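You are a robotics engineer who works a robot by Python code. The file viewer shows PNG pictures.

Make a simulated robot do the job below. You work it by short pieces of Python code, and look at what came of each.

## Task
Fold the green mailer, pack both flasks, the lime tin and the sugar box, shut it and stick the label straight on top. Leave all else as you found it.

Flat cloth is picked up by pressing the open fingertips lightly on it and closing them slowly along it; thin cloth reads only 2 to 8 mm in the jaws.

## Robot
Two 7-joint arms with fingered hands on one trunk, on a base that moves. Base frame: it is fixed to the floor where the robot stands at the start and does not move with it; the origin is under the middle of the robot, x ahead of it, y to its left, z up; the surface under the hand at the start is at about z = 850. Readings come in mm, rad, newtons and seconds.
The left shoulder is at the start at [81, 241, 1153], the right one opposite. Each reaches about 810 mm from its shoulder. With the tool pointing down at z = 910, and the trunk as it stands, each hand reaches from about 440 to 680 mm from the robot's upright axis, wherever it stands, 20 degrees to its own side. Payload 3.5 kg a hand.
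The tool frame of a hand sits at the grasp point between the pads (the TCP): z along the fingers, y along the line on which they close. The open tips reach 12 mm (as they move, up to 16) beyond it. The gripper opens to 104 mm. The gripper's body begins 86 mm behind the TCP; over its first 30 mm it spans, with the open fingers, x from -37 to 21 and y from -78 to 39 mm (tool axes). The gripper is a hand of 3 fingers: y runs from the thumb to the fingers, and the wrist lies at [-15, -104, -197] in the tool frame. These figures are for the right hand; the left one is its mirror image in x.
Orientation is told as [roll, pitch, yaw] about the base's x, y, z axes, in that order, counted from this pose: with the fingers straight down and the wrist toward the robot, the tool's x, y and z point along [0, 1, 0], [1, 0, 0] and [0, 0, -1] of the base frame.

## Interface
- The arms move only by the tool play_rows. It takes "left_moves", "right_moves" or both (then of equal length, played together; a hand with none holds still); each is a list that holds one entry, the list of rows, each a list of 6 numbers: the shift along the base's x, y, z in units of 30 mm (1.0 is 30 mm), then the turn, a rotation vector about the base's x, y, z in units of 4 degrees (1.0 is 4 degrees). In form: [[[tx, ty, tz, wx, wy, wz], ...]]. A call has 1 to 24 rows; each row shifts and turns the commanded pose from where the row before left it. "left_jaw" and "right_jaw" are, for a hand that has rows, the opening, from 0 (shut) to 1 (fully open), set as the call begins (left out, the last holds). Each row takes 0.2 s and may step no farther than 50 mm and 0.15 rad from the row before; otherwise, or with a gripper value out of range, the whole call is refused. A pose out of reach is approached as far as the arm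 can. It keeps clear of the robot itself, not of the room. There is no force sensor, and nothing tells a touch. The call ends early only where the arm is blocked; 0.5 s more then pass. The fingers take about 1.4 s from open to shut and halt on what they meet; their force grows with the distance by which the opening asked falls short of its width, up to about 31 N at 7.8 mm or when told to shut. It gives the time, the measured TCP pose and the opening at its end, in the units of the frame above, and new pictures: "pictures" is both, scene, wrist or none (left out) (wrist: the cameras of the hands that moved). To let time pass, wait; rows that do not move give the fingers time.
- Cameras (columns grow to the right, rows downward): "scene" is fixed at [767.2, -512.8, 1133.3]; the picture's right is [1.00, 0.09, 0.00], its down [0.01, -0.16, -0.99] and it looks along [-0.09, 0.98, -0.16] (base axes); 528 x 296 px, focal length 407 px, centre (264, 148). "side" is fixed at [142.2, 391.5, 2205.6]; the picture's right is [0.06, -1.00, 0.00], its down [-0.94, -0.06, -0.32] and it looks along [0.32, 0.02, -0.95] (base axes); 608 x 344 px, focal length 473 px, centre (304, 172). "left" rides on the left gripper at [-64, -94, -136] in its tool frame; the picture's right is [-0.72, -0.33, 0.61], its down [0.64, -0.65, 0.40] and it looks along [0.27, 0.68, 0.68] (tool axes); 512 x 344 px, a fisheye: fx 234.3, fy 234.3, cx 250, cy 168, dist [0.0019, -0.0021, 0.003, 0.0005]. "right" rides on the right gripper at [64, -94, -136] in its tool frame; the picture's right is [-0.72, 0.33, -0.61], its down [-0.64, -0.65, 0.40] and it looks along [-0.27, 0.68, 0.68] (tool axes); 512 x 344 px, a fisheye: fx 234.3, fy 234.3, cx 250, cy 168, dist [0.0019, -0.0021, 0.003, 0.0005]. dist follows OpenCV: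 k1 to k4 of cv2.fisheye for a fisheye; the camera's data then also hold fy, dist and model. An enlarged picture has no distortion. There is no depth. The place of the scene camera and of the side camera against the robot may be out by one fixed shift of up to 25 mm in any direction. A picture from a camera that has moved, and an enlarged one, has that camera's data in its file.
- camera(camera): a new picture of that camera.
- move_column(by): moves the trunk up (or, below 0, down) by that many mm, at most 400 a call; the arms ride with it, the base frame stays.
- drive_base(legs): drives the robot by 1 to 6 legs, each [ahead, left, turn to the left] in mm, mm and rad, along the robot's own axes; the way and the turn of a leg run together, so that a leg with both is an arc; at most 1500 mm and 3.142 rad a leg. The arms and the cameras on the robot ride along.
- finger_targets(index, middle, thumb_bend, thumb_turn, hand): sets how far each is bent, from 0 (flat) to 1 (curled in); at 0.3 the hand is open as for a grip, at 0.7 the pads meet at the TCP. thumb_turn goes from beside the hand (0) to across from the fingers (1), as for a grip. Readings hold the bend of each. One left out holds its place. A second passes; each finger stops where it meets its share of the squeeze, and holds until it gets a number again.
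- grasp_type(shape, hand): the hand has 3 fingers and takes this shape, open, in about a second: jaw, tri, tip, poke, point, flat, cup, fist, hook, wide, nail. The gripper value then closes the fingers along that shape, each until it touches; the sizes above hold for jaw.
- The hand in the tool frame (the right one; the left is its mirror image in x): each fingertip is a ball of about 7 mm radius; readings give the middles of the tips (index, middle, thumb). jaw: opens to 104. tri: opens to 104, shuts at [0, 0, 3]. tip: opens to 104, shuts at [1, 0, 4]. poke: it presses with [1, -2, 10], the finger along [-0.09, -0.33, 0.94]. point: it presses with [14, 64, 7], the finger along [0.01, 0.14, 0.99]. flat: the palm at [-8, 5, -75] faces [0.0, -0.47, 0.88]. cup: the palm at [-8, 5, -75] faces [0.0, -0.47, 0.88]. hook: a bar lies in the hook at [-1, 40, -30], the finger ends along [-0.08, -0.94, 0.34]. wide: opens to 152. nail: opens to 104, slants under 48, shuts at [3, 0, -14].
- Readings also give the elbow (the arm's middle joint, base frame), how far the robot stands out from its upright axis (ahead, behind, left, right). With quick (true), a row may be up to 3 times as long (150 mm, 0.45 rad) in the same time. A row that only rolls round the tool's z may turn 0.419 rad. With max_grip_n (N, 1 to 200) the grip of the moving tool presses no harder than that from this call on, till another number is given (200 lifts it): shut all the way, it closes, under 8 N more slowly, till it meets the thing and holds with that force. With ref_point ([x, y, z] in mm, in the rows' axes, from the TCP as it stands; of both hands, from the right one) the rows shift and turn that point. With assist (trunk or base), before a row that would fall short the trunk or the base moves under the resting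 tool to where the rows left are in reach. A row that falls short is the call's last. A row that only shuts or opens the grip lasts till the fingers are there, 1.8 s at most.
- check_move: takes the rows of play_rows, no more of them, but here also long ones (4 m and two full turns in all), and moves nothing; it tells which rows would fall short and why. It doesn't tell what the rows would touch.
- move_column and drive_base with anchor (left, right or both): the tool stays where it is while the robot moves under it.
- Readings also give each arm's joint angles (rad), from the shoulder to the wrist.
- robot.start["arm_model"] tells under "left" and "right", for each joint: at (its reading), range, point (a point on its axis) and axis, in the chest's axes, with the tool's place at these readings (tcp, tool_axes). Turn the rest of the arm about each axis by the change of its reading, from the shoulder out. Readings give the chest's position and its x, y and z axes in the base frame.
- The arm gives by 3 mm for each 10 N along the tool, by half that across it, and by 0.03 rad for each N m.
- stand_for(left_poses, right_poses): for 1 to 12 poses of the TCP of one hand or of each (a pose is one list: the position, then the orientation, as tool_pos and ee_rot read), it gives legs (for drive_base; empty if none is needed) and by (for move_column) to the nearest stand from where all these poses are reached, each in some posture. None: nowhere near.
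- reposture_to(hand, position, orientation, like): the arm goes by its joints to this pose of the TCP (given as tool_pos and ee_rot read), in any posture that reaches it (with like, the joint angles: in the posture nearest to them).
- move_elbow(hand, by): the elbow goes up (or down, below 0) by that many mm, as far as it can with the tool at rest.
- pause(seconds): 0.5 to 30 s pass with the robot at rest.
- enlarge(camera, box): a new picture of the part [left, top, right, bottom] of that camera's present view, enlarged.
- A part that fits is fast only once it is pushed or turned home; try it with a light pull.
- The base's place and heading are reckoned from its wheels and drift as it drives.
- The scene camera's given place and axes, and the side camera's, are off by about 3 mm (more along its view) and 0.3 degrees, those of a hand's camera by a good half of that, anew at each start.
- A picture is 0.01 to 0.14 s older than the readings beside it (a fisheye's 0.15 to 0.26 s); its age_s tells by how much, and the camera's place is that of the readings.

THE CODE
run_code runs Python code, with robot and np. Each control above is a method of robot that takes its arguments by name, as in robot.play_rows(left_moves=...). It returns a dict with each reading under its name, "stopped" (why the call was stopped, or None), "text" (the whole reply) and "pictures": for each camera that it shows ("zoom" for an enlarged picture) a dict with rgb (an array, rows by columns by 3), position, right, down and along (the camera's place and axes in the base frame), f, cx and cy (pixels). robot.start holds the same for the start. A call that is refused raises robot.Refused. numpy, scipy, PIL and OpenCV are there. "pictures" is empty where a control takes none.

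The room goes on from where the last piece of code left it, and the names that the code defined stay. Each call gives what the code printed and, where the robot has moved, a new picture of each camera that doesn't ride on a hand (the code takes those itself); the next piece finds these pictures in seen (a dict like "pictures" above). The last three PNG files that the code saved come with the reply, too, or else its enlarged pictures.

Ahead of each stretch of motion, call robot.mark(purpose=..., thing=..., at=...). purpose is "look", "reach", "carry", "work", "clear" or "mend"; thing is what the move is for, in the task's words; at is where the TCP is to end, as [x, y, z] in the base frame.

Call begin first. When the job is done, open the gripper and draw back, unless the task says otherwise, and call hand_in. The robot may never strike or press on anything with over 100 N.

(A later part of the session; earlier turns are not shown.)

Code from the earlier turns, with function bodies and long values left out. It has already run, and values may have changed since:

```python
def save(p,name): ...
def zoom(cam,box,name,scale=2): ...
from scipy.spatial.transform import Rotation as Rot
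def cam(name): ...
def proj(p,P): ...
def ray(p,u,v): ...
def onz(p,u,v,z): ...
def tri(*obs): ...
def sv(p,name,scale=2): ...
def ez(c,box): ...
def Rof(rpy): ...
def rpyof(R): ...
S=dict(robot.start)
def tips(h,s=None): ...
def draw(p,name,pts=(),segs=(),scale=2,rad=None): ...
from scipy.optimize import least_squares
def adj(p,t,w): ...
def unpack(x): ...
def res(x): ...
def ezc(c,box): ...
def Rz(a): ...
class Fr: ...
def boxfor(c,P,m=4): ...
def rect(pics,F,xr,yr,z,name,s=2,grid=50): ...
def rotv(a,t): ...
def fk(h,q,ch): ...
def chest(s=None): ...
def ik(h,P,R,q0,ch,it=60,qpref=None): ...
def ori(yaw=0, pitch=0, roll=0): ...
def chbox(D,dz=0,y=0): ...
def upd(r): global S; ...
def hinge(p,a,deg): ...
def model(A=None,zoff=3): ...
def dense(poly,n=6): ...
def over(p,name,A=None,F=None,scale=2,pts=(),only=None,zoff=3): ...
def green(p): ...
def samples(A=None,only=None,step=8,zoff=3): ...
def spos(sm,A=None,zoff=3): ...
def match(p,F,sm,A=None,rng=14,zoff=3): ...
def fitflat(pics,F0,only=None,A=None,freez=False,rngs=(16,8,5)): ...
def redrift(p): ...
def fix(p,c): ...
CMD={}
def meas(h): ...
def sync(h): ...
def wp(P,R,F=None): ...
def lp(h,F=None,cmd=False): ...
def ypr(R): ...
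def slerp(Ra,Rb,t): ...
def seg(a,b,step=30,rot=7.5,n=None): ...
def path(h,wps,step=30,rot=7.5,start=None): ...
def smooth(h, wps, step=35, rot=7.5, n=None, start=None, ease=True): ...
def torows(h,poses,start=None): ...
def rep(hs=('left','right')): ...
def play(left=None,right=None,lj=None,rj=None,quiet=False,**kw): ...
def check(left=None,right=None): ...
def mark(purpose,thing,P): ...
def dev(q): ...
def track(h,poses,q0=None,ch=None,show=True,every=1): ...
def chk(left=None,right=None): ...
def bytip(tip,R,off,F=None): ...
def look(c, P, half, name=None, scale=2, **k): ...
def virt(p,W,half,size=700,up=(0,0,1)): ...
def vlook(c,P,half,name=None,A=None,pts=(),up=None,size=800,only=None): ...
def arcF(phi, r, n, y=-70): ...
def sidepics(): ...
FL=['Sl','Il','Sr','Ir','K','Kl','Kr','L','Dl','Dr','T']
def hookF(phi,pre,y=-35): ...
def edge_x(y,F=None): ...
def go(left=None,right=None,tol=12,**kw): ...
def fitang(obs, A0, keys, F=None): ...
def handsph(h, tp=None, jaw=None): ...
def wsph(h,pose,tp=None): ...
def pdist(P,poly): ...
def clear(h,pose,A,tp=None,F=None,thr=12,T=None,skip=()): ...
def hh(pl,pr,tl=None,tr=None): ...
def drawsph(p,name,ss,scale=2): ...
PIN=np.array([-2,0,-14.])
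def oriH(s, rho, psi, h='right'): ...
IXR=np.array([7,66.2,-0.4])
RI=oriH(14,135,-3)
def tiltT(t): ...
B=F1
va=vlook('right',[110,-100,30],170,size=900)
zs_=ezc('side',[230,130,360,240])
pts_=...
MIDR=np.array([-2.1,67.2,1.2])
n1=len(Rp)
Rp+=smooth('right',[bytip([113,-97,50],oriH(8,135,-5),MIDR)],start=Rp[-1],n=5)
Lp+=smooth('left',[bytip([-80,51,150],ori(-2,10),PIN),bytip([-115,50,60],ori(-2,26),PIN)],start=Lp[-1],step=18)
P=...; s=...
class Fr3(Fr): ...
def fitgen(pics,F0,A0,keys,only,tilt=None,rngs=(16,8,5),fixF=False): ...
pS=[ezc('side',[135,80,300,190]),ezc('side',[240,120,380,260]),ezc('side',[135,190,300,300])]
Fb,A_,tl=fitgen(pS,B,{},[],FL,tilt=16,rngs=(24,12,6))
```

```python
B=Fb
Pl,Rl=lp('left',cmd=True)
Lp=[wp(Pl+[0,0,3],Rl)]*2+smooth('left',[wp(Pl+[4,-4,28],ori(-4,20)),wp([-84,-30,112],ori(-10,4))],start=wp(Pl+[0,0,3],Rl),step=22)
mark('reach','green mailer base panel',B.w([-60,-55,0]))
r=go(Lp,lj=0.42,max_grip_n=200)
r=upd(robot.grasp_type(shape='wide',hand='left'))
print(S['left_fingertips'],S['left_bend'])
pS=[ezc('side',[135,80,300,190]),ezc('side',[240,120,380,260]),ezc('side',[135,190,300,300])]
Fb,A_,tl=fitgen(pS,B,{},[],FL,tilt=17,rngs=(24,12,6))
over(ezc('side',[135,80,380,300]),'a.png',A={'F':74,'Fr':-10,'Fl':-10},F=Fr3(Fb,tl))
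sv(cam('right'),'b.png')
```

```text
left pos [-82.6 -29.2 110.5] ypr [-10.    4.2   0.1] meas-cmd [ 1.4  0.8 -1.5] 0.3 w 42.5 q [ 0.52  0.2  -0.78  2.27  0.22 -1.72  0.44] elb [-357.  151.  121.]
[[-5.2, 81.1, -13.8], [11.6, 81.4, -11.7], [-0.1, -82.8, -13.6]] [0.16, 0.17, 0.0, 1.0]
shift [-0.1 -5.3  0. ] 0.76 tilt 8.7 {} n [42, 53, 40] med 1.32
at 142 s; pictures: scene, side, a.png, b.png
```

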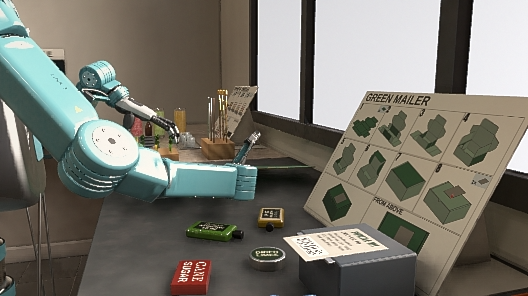

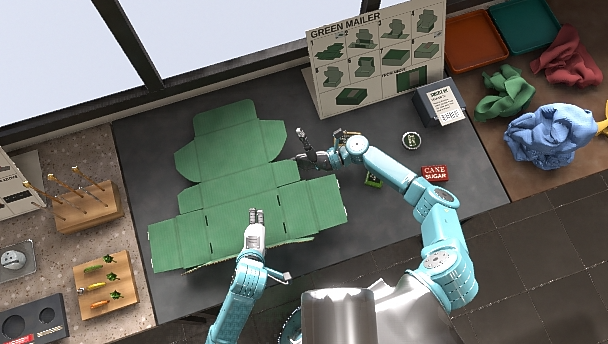

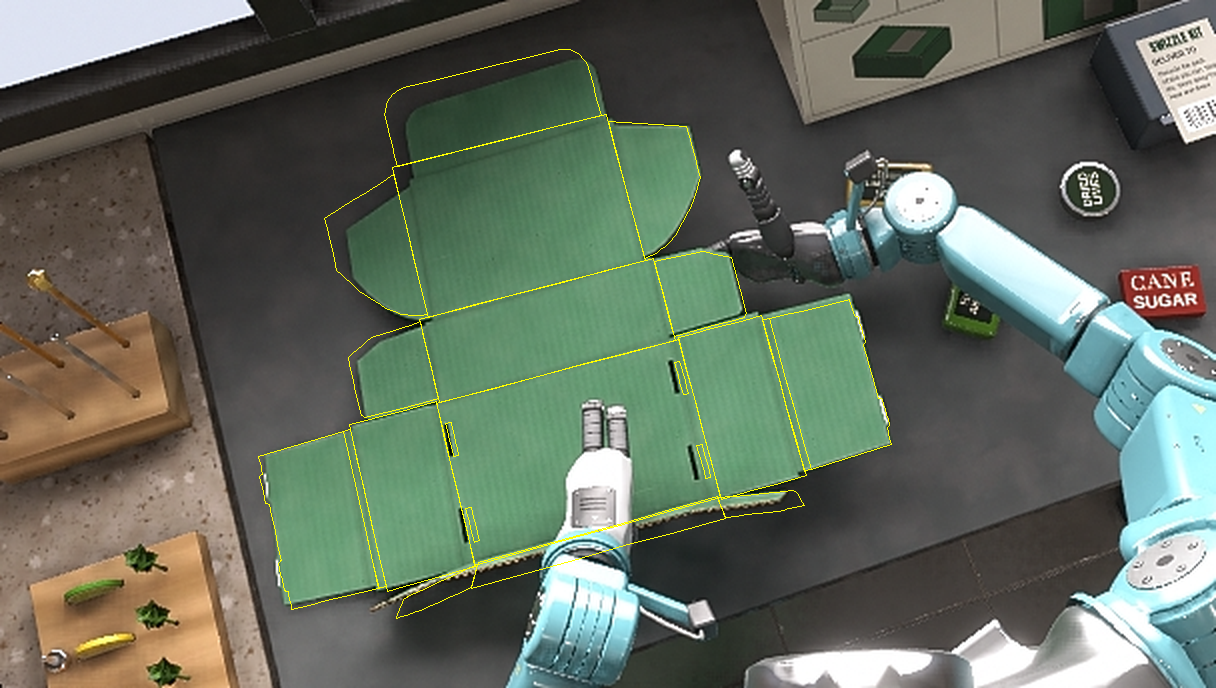

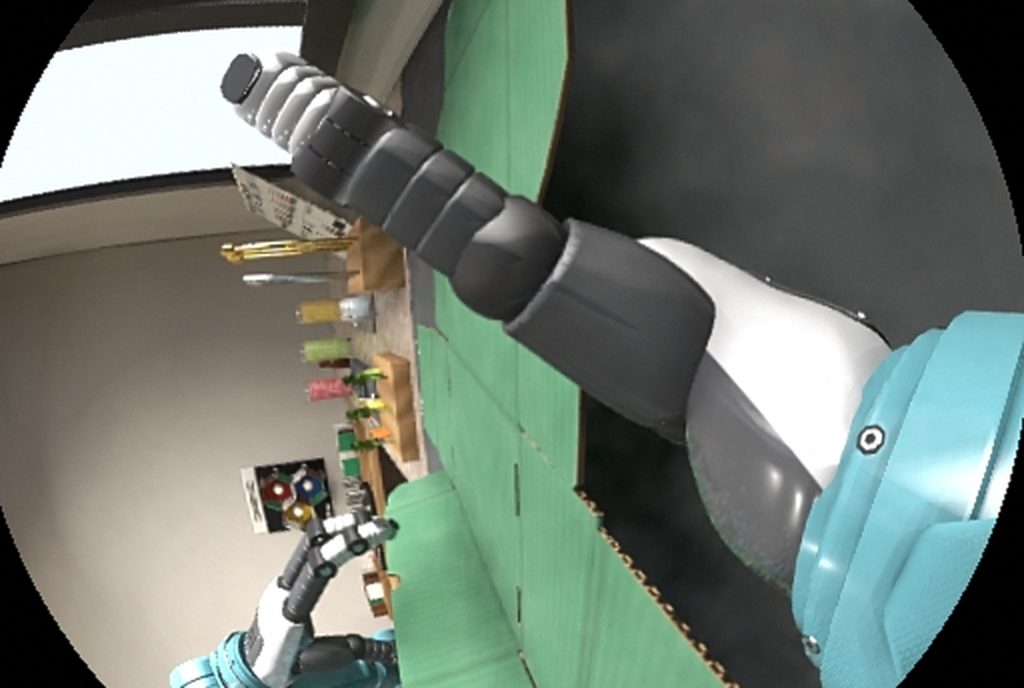

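```python
MIDL=np.array([3.2,81.2,-12.8])
def arcK(phi,r,n,y):
    p=arcF(phi,r,n,y);p[0]*=-1;return p
for x0,yaw,pit in[(10,-12,-4),(0,-12,-4),(10,-12,-9),(0,-12,-9),(-10,-12,-9),(20,-12,-4)]:
    pose=bytip([x0,-65,10],ori(yaw,pit),MIDL)
    print(x0,yaw,pit,clear('left',pose,{'F':74,'K':128,'Fr':-10,'Fl':-10},thr=14,skip=('base',)),chk(left=path('left',[pose]))[:100])
def poseK(phi,y=-97,r=60):
    rho=np.interp(phi,[50,62,90,128],[135,128,100,75]);s=np.interp(phi,[62,128],[8,14]);psi=np.interp(phi,[62,90,128],[-5,-9,-9])
    return bytip(arcK(phi,r,-9.5,y),oriH(s,rho,psi),MIDR)
for phi in(62,75,90,105,118,128): print(phi,clear('right',poseK(phi),{'K':phi},thr=14))
```

```text
10 -12 -4 {'F': (2, (-3, -43, -91)), 'T': (0, (15, -104, -197)), 'table': (0, (11, 81, -11))} every row is in reach
0 -12 -4 {'F': (8, (-3, -36, -97)), 'T': (8, (15, -104, -197)), 'table': (0, (11, 81, -11))} every row is in reach
10 -12 -9 {'F': (8, (-3, -50, -85)), 'K': (12, (11, 70, -53)), 'L': (3, (15, -68, -154)), 'T': (-22, (15, -104, -197)), 'table': (0, (11, 81, -11))} every row is in reach
0 -12 -9 {'F': (12, (-3, -43, -91)), 'L': (12, (15, -62, -146)), 'T': (-14, (15, -104, -197)), 'table': (0, (11, 81, -11))} every row is in reach
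-10 -12 -9 {'T': (-5, (15, -104, -197)), 'table': (0, (11, 81, -11))} every row is in reach
20 -12 -4 {'F': (-3, (-3, -50, -85)), 'K': (7, (11, 70, -53)), 'L': (7, (11, 70, -53)), 'T': (-8, (15, -104, -197)), 'table': (0, (11, 81, -11))} every row is in reach
62 {'K': (-2, (-11, 68, 2)), 'Kr': (2, (-11, 64, -7)), 'L': (9, (5, 68, -2)), 'Dr': (11, (108, -28, -80))}
75 {'K': (-2, (-11, 68, 2)), 'Kr': (3, (-11, 64, -7)), 'L': (10, (5, 68, -2)), 'Dr': (10, (108, -28, -80))}
90 {'K': (-2, (-11, 68, 2)), 'Kr': (3, (-11, 64, -7)), 'L': (10, (5, 68, -2)), 'Dr': (13, (6, 64, -12))}
105 {'K': (-3, (-11, 68, 2)), 'Kr': (3, (-11, 64, -7)), 'L': (10, (5, 68, -2)), 'Dr': (14, (5, 68, -2))}
118 {'K': (-4, (-11, 68, 2)), 'Kr': (3, (-11, 64, -7)), 'L': (11, (5, 68, -2))}
128 {'K': (-4, (-11, 68, 2)), 'Kr': (3, (-11, 64, -7)), 'L': (12, (5, 68, -2))}
at 142 s; pictures: scene, side
```

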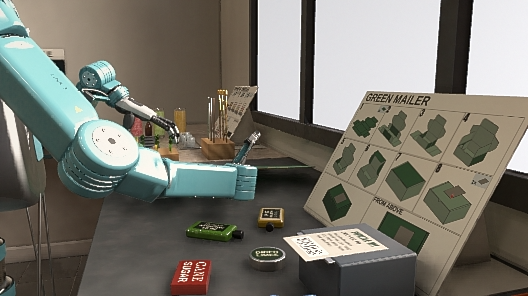

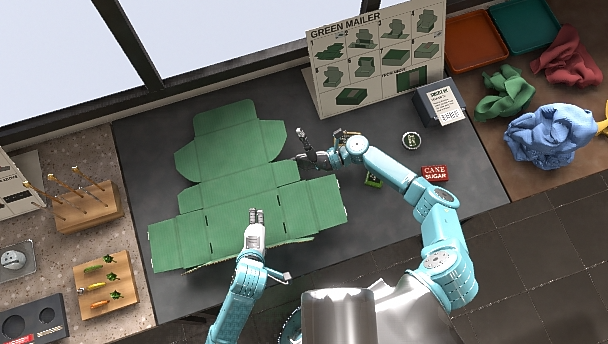

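```python
RHL=ori(-12,-3)
Lp=smooth('left',[bytip([-4,-62,70],RHL,MIDL),bytip([0,-65,4],RHL,MIDL)],step=14)
Rp=smooth('right',[poseK(62)],n=len(Lp))
mark('work','green mailer back wall',Lp[-1][0])
r=go(Lp,Rp)
print(B.l(tips('left')),B.l(tips('right')))
SD=['Sl','Il','Sr','Ir']
pS=[ezc('side',[135,190,260,300]),ezc('side',[250,140,380,260])]
Fb,A_,tl=fitgen(pS,B,{},[],SD,rngs=(24,12,6))
over(ezc('side',[135,80,380,300]),'a.png',A={'F':74,'K':62,'Fr':-10,'Fl':-10},F=Fb)
over(cam('right'),'b.png',A={'F':74,'K':62,'Fr':-10,'Fl':-10},F=Fb)
```

```text
left pos [-74.5 -51.7   4. ] ypr [-11.4   0.3   0.5] meas-cmd [ 6.2 -0.5  8.5] 3.4 w 152.2 q [ 0.45  0.24 -0.93  2.    0.14 -1.42  0.48] elb [-382.  149.  111.]
right pos [  76.  -136.5   85.8] ypr [ -74.4 -113.3   50.5] meas-cmd [ 0.1  0.  -3.9] 0.9 w 148.3 q [ 0.58  0.59 -0.61  1.15  2.27 -1.07  0.51] elb [-122. -483.  165.]
[[   5.879  -74.126   19.045]
 [  12.169  -57.045   20.624]
 [-156.61   -35.056   19.499]] [[ 122.185  -97.738   46.204]
 [ 107.818  -97.077   35.431]
 [ 169.405 -198.17   165.575]]
shift [5.1 5.4 0. ] -1.8 tilt 0.0 {} n [17, 24] med 0.59
at 145 s; pictures: scene, side, a.png, b.png
```

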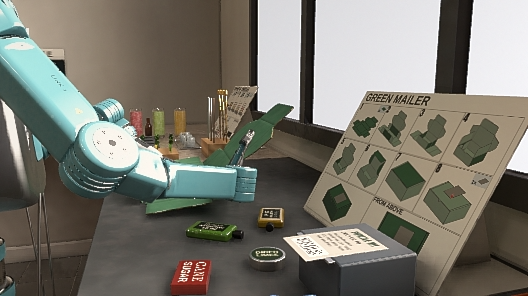

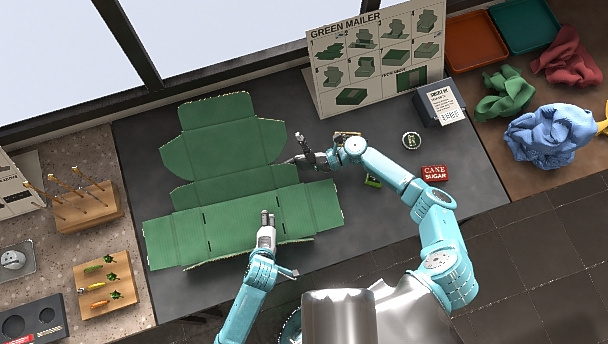

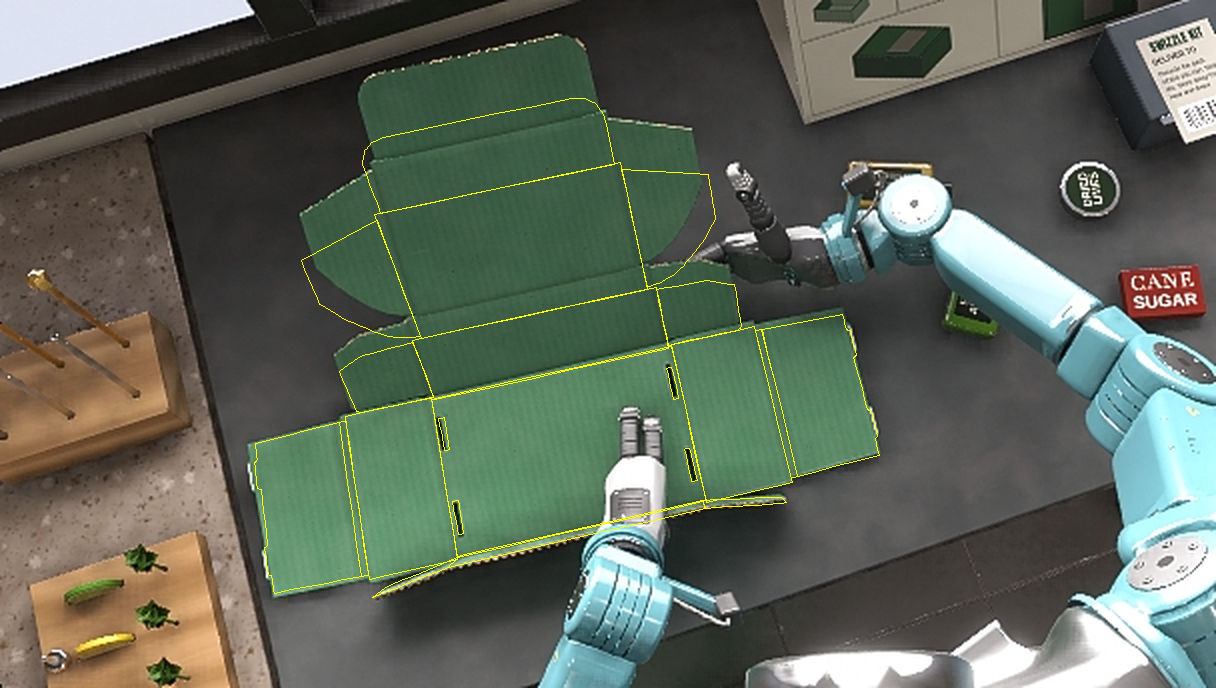

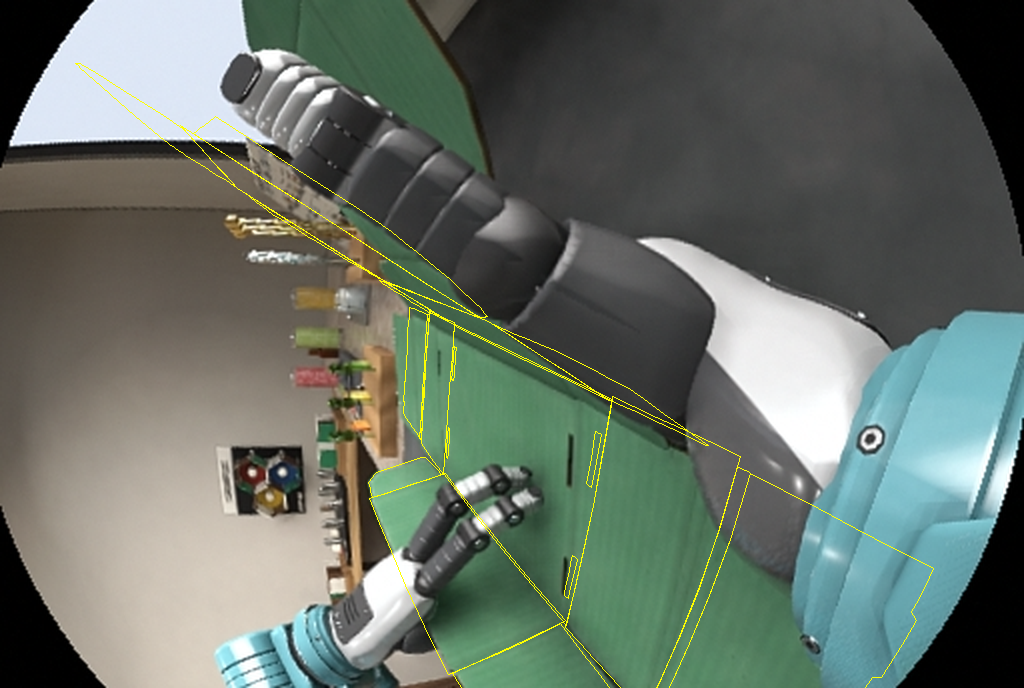

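```python
Fb,A_,tl=fitgen(pS,B,{},[],SD,tilt=6,rngs=(24,12,6))
B=Fb
print(B.l(tips('right')))
Pl,Rl=lp('left',cmd=True)
Lp=smooth('left',[wp(Pl+[0,0,-3],Rl)],n=3)
Rp=[poseK(p,r=62) for p in(68,75,82,89,96,102)]
print([round(np.degrees(Rot.from_matrix(b[1]@a[1].T).magnitude()),1) for a,b in zip([CMD['right']]+Rp,Rp)])
mark('work','green mailer back wall',Rp[-1][0])
r=go(Lp,Rp,tol=16)
print(B.l(tips('left')),B.l(tips('right')))
pS=[ezc('side',[135,190,260,300]),ezc('side',[250,140,380,260])]
Fb,A_,tl=fitgen(pS,B,{},[],SD,tilt=0.1,rngs=(24,12,6))
over(ezc('side',[135,120,380,300]),'a.png',A={'F':74,'K':92,'Fr':-10,'Fl':-10},F=Fb)
over(ezc('scene',[90,40,330,235]),'b.png',A={'F':74,'K':92,'Fr':-10,'Fl':-10},F=Fb)
```

```text
shift [2.7 6.2 0. ] -0.95 tilt 12.2 {} n [40, 36] med 0.27
[[ 121.207 -101.905   46.204]
 [ 106.83  -101.483   35.431]
 [ 170.086 -201.539  165.575]]
[np.float64(6.0), np.float64(7.2), np.float64(7.3), np.float64(7.3), np.float64(5.0), np.float64(4.0)]
left pos [-78.7 -60.2  -0.9] ypr [-11.1  -0.3   0.2] meas-cmd [ 3.6 -1.5  6.6] 2.7 w 151.7 q [ 0.44  0.24 -0.93  2.    0.15 -1.41  0.47] elb [-387.  136.  110.]
right pos [  29.2 -143.3   78.3] ypr [  0.3 -45.1  78.6] meas-cmd [2.4 1.1 1.9] 0.6 w 147.0 q [ 0.5   0.62 -0.55  1.34  2.14 -1.05 -0.  ] elb [-130. -506.  162.]
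[[   1.902  -82.236   13.265]
 [   2.317  -66.616   11.424]
 [-161.688  -44.537   15.62 ]] [[  81.228  -95.217   75.071]
 [  76.133  -96.157   50.667]
 [  66.418 -196.421  199.494]]
shift [-7.1 -1.9  0. ] -3.0 tilt 2.1 {} n [35, 32] med 0.17
at 147 s; pictures: scene, side, a.png, b.png
```

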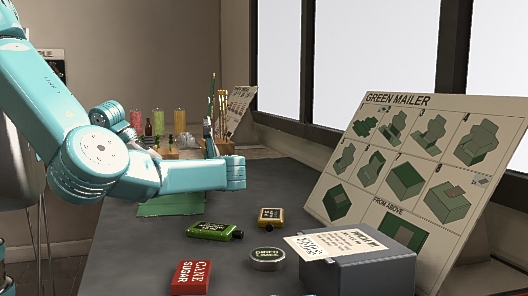

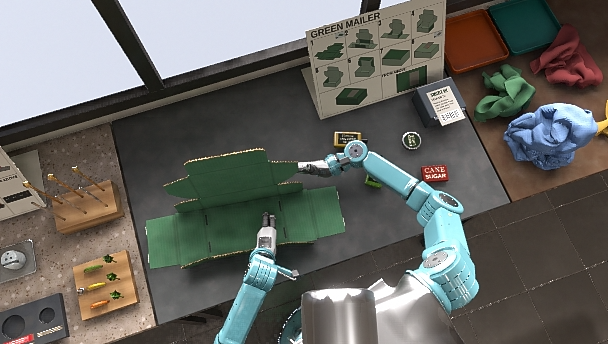

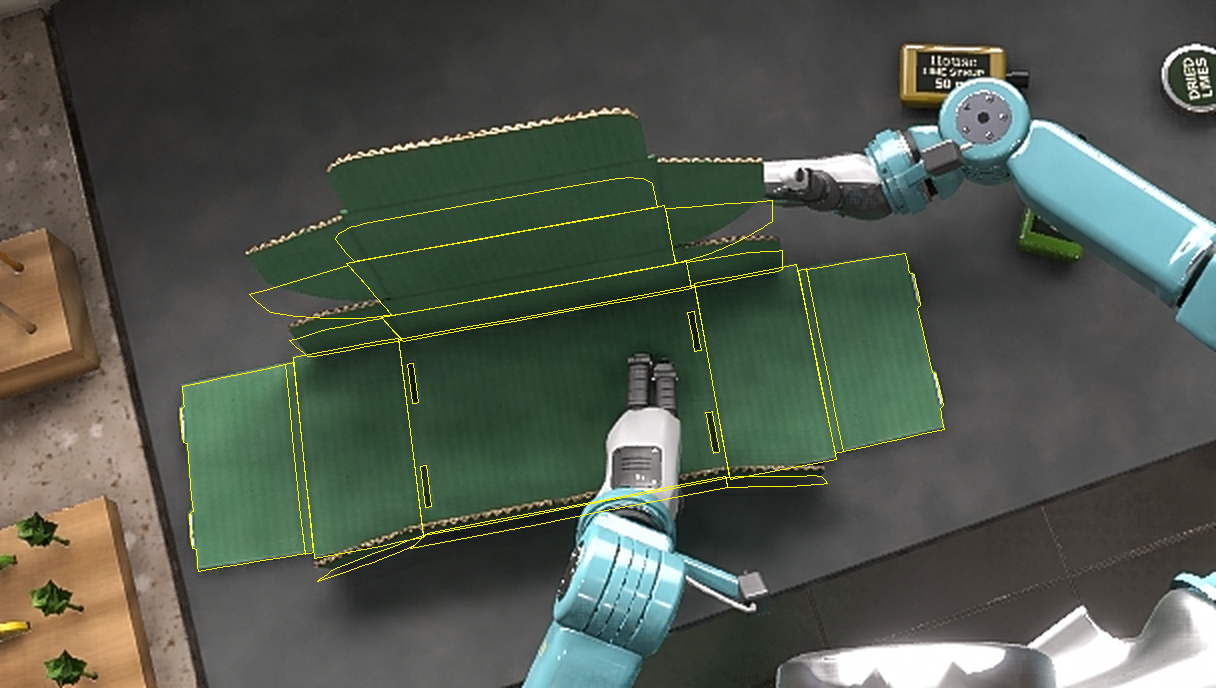

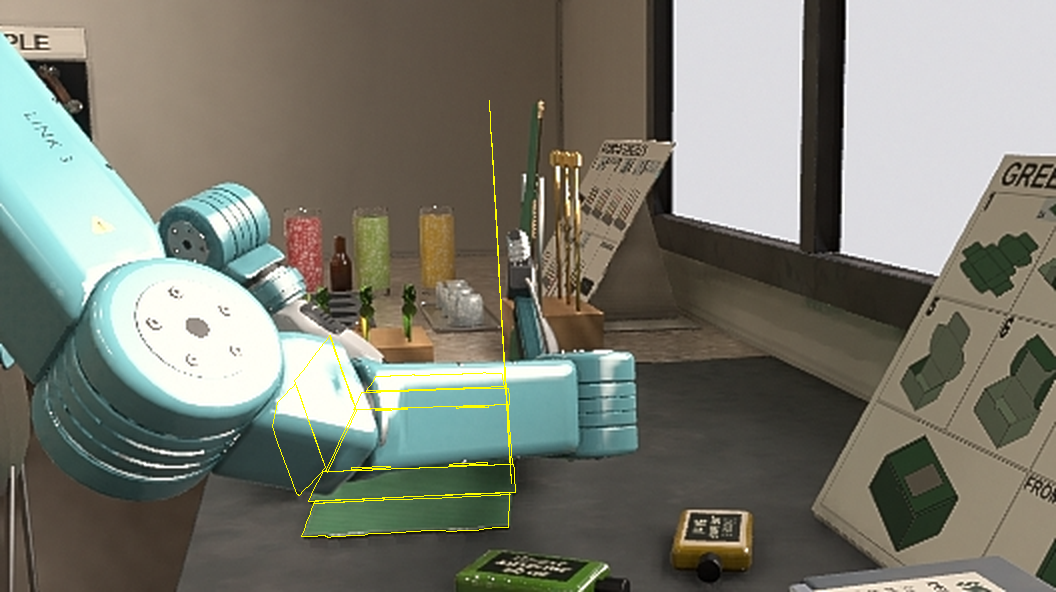

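```python
B=Fb
print(B.l(tips('left')),B.l(tips('right')))
Rp=[poseK(p,r=62,y=-92) for p in(100,107,114,121,127,132)]
print([round(np.degrees(Rot.from_matrix(b[1]@a[1].T).magnitude()),1) for a,b in zip([CMD['right']]+Rp,Rp)])
print(clear('left',meas('left'),{'K':125},thr=25,skip=('F','base')))
mark('work','green mailer back wall',Rp[-1][0])
r=go(right=Rp,tol=16); rep(['left'])
pS=[ezc('side',[135,190,260,300]),ezc('side',[250,140,380,260])]
Fb,A_,tl=fitgen(pS,B,{},[],SD,rngs=(24,12,6))
print(Fb.l(tips('left')),Fb.l(tips('right')))
zs_=ezc('side',[135,150,380,300]);over(zs_,'a.png',A={'F':80,'K':118,'Fr':-10,'Fl':-10},F=Fb)
zz=ezc('scene',[90,40,330,235]);over(zz,'b.png',A={'F':80,'K':118,'Fr':-10,'Fl':-10},F=Fb)
```

```text
[[  13.188  -79.731   13.265]
 [  12.786  -64.111   11.424]
 [-152.148  -50.632   15.62 ]] [[  93.084  -88.549   75.071]
 [  88.046  -89.754   50.667]
 [  83.582 -190.389  199.494]]
[np.float64(3.5), np.float64(4.6), np.float64(4.6), np.float64(4.6), np.float64(4.0), np.float64(0.7)]
{'K': (18, (10, 71, -54)), 'L': (18, (10, 71, -54)), 'table': (3, (9, 80, -12))}
right pos [  -0.9 -141.7   53.8] ypr [58.1 10.4 69.6] meas-cmd [1.5 0.8 1.2] 0.4 w 146.5 q [ 0.33  0.66 -0.51  1.57  2.03 -0.9  -0.2 ] elb [-129. -539.  149.]
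left pos [-69.2 -62.2  -1.9] ypr [-8.4 -0.6  0.2] meas-cmd [ 3.  -1.6  5.6] 2.5 w 151.8 q [ 0.44  0.24 -0.93  2.    0.16 -1.41  0.47] elb [-386.  118.  109.]
shift [0.3 0.8 0. ] -0.05 tilt 0.0 {} n [46, 31] med 0.7
[[  12.242  -81.119   11.848]
 [  15.313  -63.473   10.297]
 [-153.107  -50.156   13.749]] [[  44.125  -92.158   64.165]
 [  48.95   -90.364   54.028]
 [   3.292 -194.833  180.839]]
at 149 s; pictures: scene, side, a.png, b.png
```

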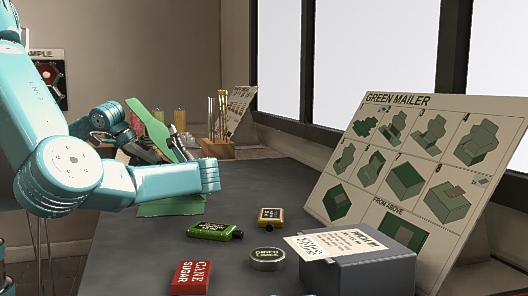

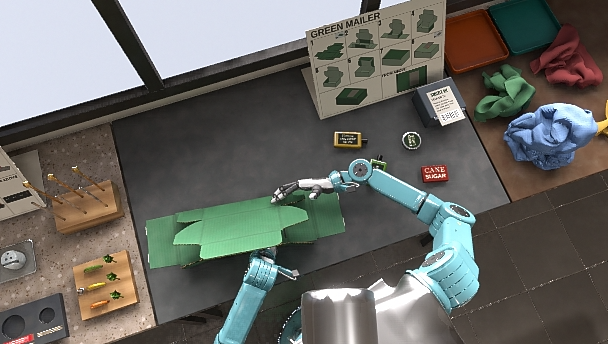

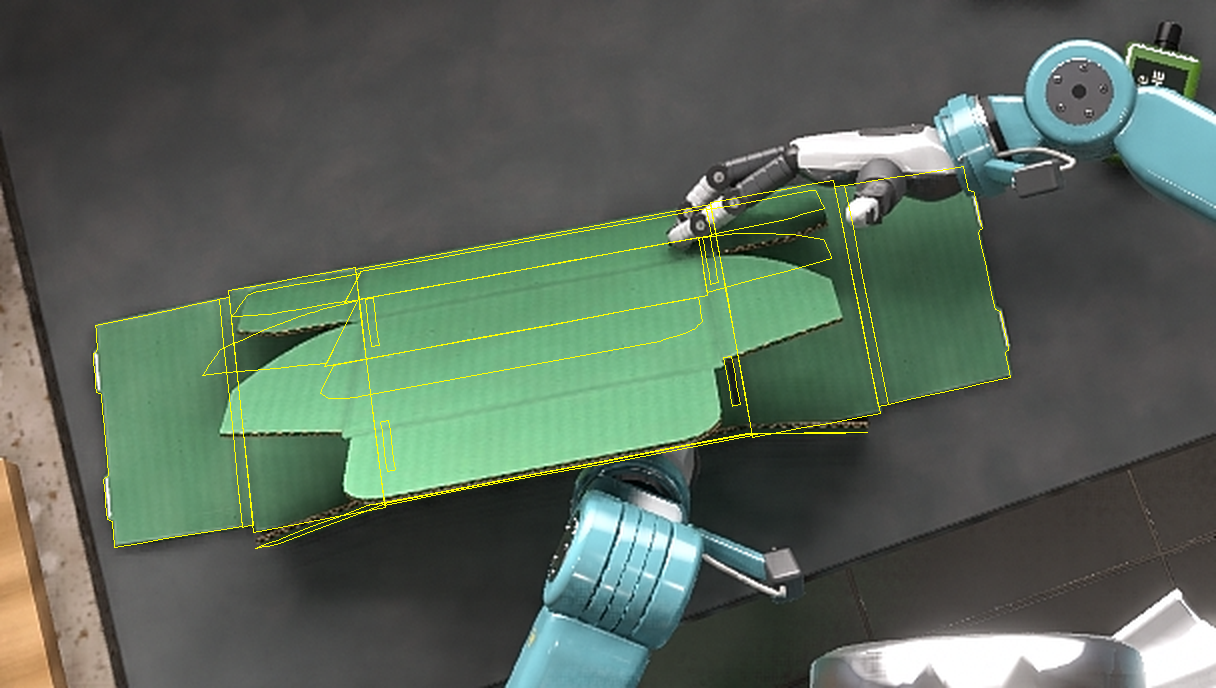

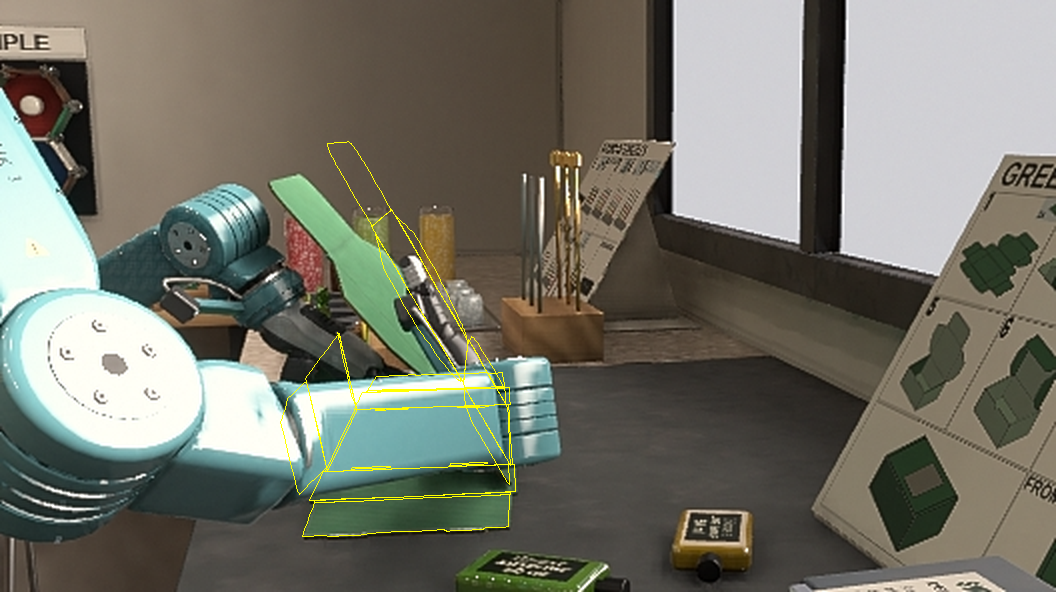

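```python
B=Fb
print(fitang([(zz,'T',4,272/2,182/2)],{'K':128},['K']))
Rp=[bytip(arcK(p,62,-9.5,y),oriH(s,rho,-9),MIDR) for p,y,s,rho in[(122,-93,14,75),(110,-95,15,74),(97,-97,16,73),(84,-99,17,72),(72,-102,19,68),(62,-112,21,62)]]
Rp+=smooth('right',[bytip([132,-150,42],oriH(28,35,-12),MIDR),bytip([122,-180,26],oriH(38,0,-15),MIDR)],start=Rp[-1],rot=8)
for i,p in enumerate(Rp[5:]): print(i,clear('right',p,{'K':66,'F':76},thr=12))
mark('reach','green mailer back right ear',Rp[-1][0])
r=go(right=Rp); rep(['left'])
pS=[ezc('side',[135,190,260,300]),ezc('side',[250,140,380,260])]
Fb,A_,tl=fitgen(pS,B,{},[],SD,rngs=(24,12,6))
zs_=ezc('side',[135,110,380,300]);over(zs_,'a.png',A={'F':80,'K':68,'Fr':-10,'Fl':-10},F=Fb)
zz=ezc('scene',[90,40,330,235]);over(zz,'b.png',A={'F':80,'K':68,'Fr':-10,'Fl':-10},F=Fb)
```

```text
{'K': np.float64(128.4)} [-0.3 -0.4]
{'K': np.float64(128.37831424643753)}
0 {'K': (-1, (5, 68, -2)), 'Kr': (-1, (5, 68, -2)), 'L': (7, (5, 68, -2)), 'Dr': (2, (8, 55, -32))}
1 {'K': (5, (5, 68, -2)), 'Kr': (4, (5, 68, -2)), 'Dr': (7, (8, 55, -32))}
2 {'Kr': (9, (6, 64, -12))}
3 {}
4 {}
5 {}
6 {}
7 {}
8 {}
9 {'Kr': (11, (7, 59, -22))}
10 {'Kr': (10, (7, 59, -22))}
11 {'Kr': (10, (7, 59, -22))}
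right pos [ 135.8 -243.2    9. ] ypr [104.9  14.7  -0.3] meas-cmd [-1.   0.3 -0.6] 0.5 w 145.1 q [ 0.71  0.71 -0.57  1.2   1.75 -1.3  -1.41] elb [ -57. -517.  204.]
left pos [-69.5 -62.3  -1.8] ypr [-8.2 -0.6  0.3] meas-cmd [ 3.  -0.9  5.7] 2.4 w 151.9 q [ 0.45  0.24 -0.93  1.99  0.16 -1.41  0.47] elb [-387.  117.  113.]
shift [ 0.2 -0.4  0. ] 0.09 tilt 0.0 {} n [34, 35] med 0.74
at 154 s; pictures: scene, side, a.png, b.png
```

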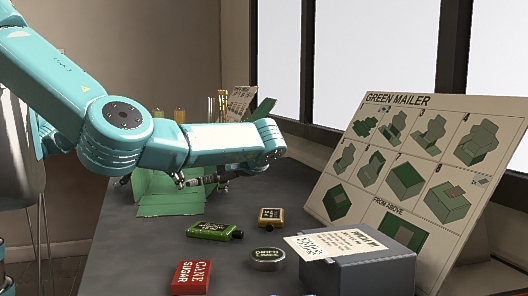

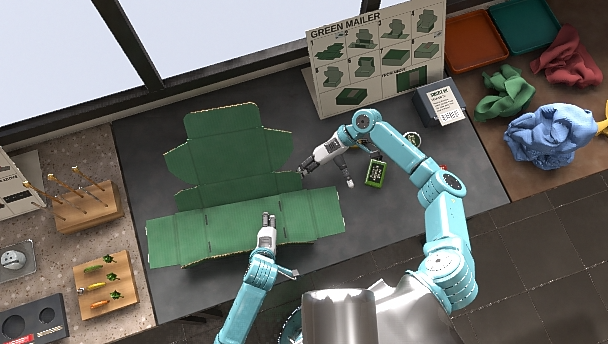

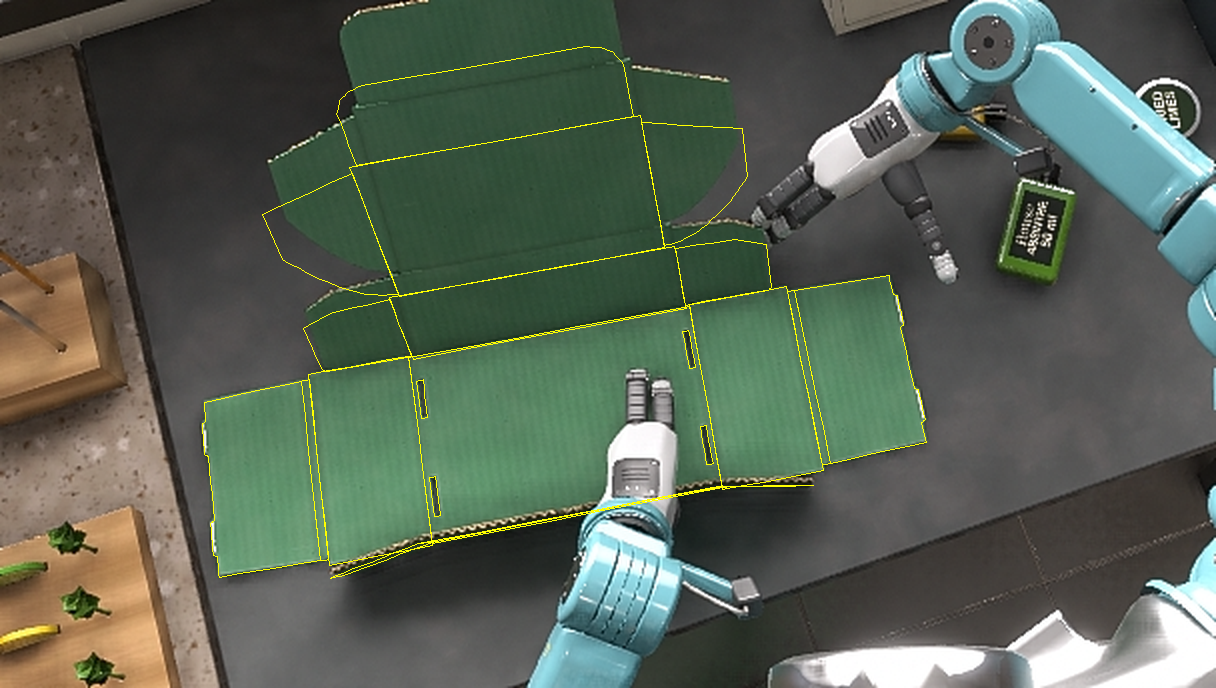

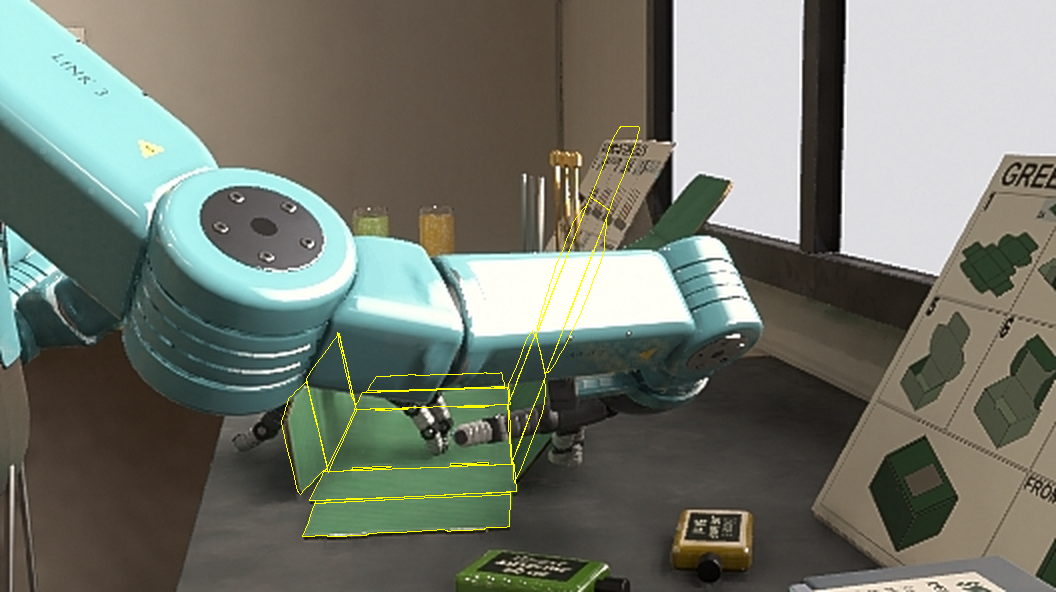

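```python
rep()
p1=ezc('scene',[60,60,400,250]); sv(p1,'a.png')
p2=ezc('side',[130,110,400,310]); sv(p2,'b.png')
p3=cam('right'); sv(p3,'c.png')
```

```text
left pos [-69.5 -62.3  -1.8] ypr [-8.2 -0.6  0.3] meas-cmd [ 3.  -0.9  5.7] 2.4 w 151.9 q [ 0.45  0.24 -0.93  1.99  0.16 -1.41  0.47] elb [-387.  117.  113.]
right pos [ 135.8 -243.2    9. ] ypr [104.9  14.7  -0.3] meas-cmd [-1.   0.3 -0.6] 0.5 w 145.1 q [ 0.71  0.71 -0.57  1.2   1.75 -1.3  -1.41] elb [ -57. -517.  204.]
at 154 s; pictures: a.png, b.png, c.png
```

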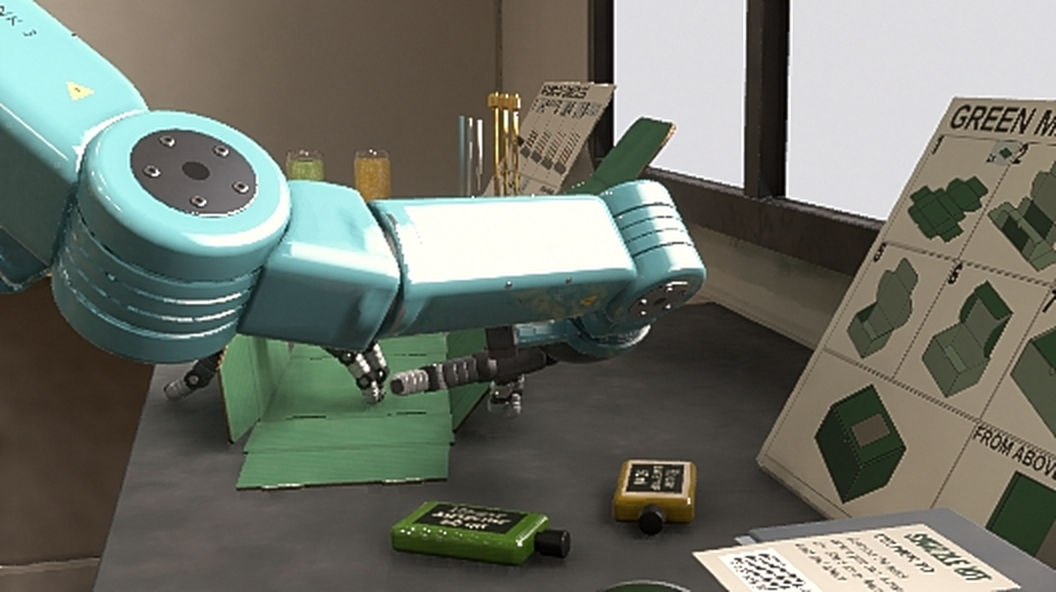

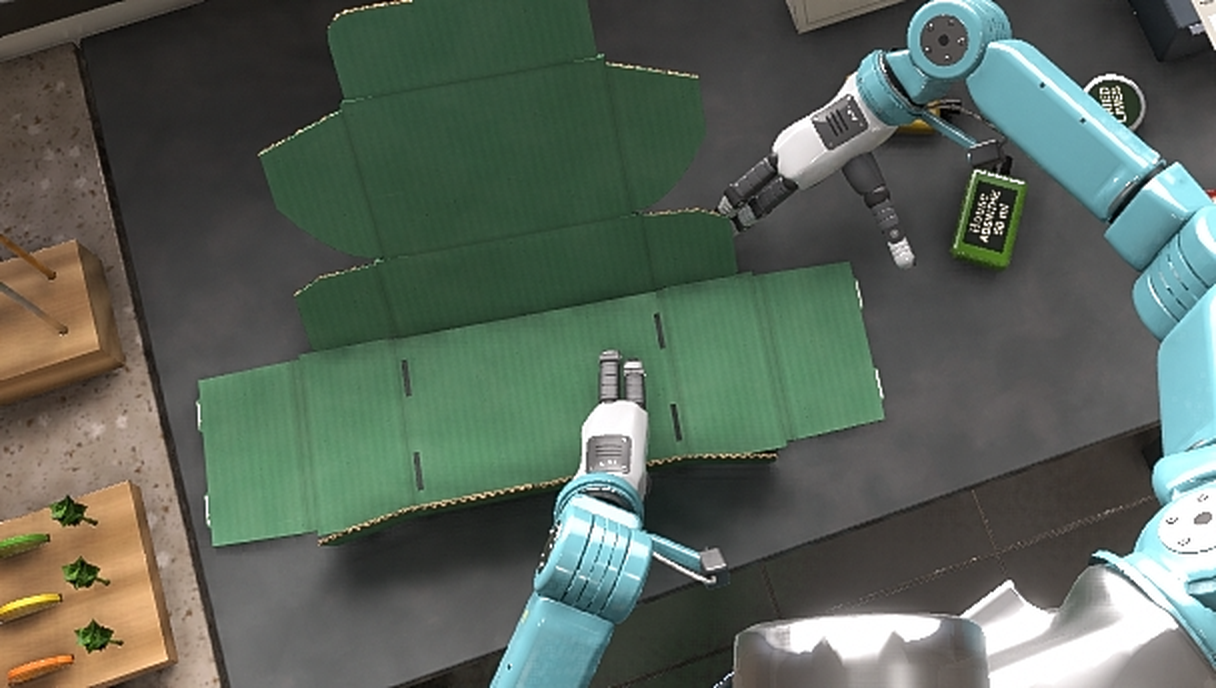

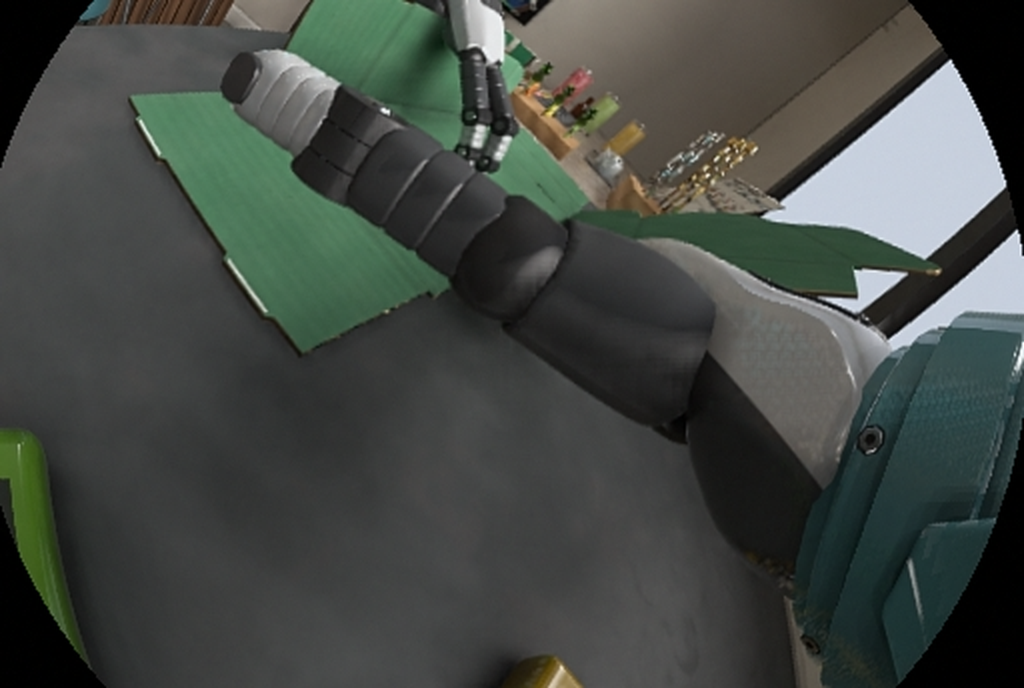

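```python
pics=[ezc('side',[135,190,260,300]),ezc('side',[250,140,380,260]),ezc('side',[160,85,320,200])]
SD=['Sl','Il','Sr','Ir']
A0=dict(F=80,K=50,Fl=-11,Fr=-11)
Fb,A1,_=fitgen(pics[:2],B,A0,[],SD)
Fb2,A1,_=fitgen(pics,Fb,A0,['K','L','Kr','Kl'],['K','Kl','Kr','L','Dl','Dr','T'],fixF=True)
p2=ezc('side',[130,80,400,310]); over(p2,'a.png',A=A1,F=Fb,scale=2)
print(tips('right'), MIDR, IXR)
print(B.l(np.array(tips('right'))))
```

```text
shift [ 0.  -0.4  0. ] 0.09 tilt 0.0 {} n [36, 33] med 0.73
shift [0. 0. 0.] 0.0 tilt 0.0 {'K': 49.2, 'L': 1.7, 'Kr': 1.9, 'Kl': 0.5} n [9, 24, 97] med 0.25
[[594.691 425.548 876.867]
 [606.935 427.653 871.295]
 [561.179 277.968 927.706]] [-2.1 67.2  1.2] [ 7.  66.2 -0.4]
[[ 111.724 -182.076   27.867]
 [ 124.111 -183.032   22.295]
 [  43.108 -316.964   78.706]]
at 154 s; pictures: a.png
```

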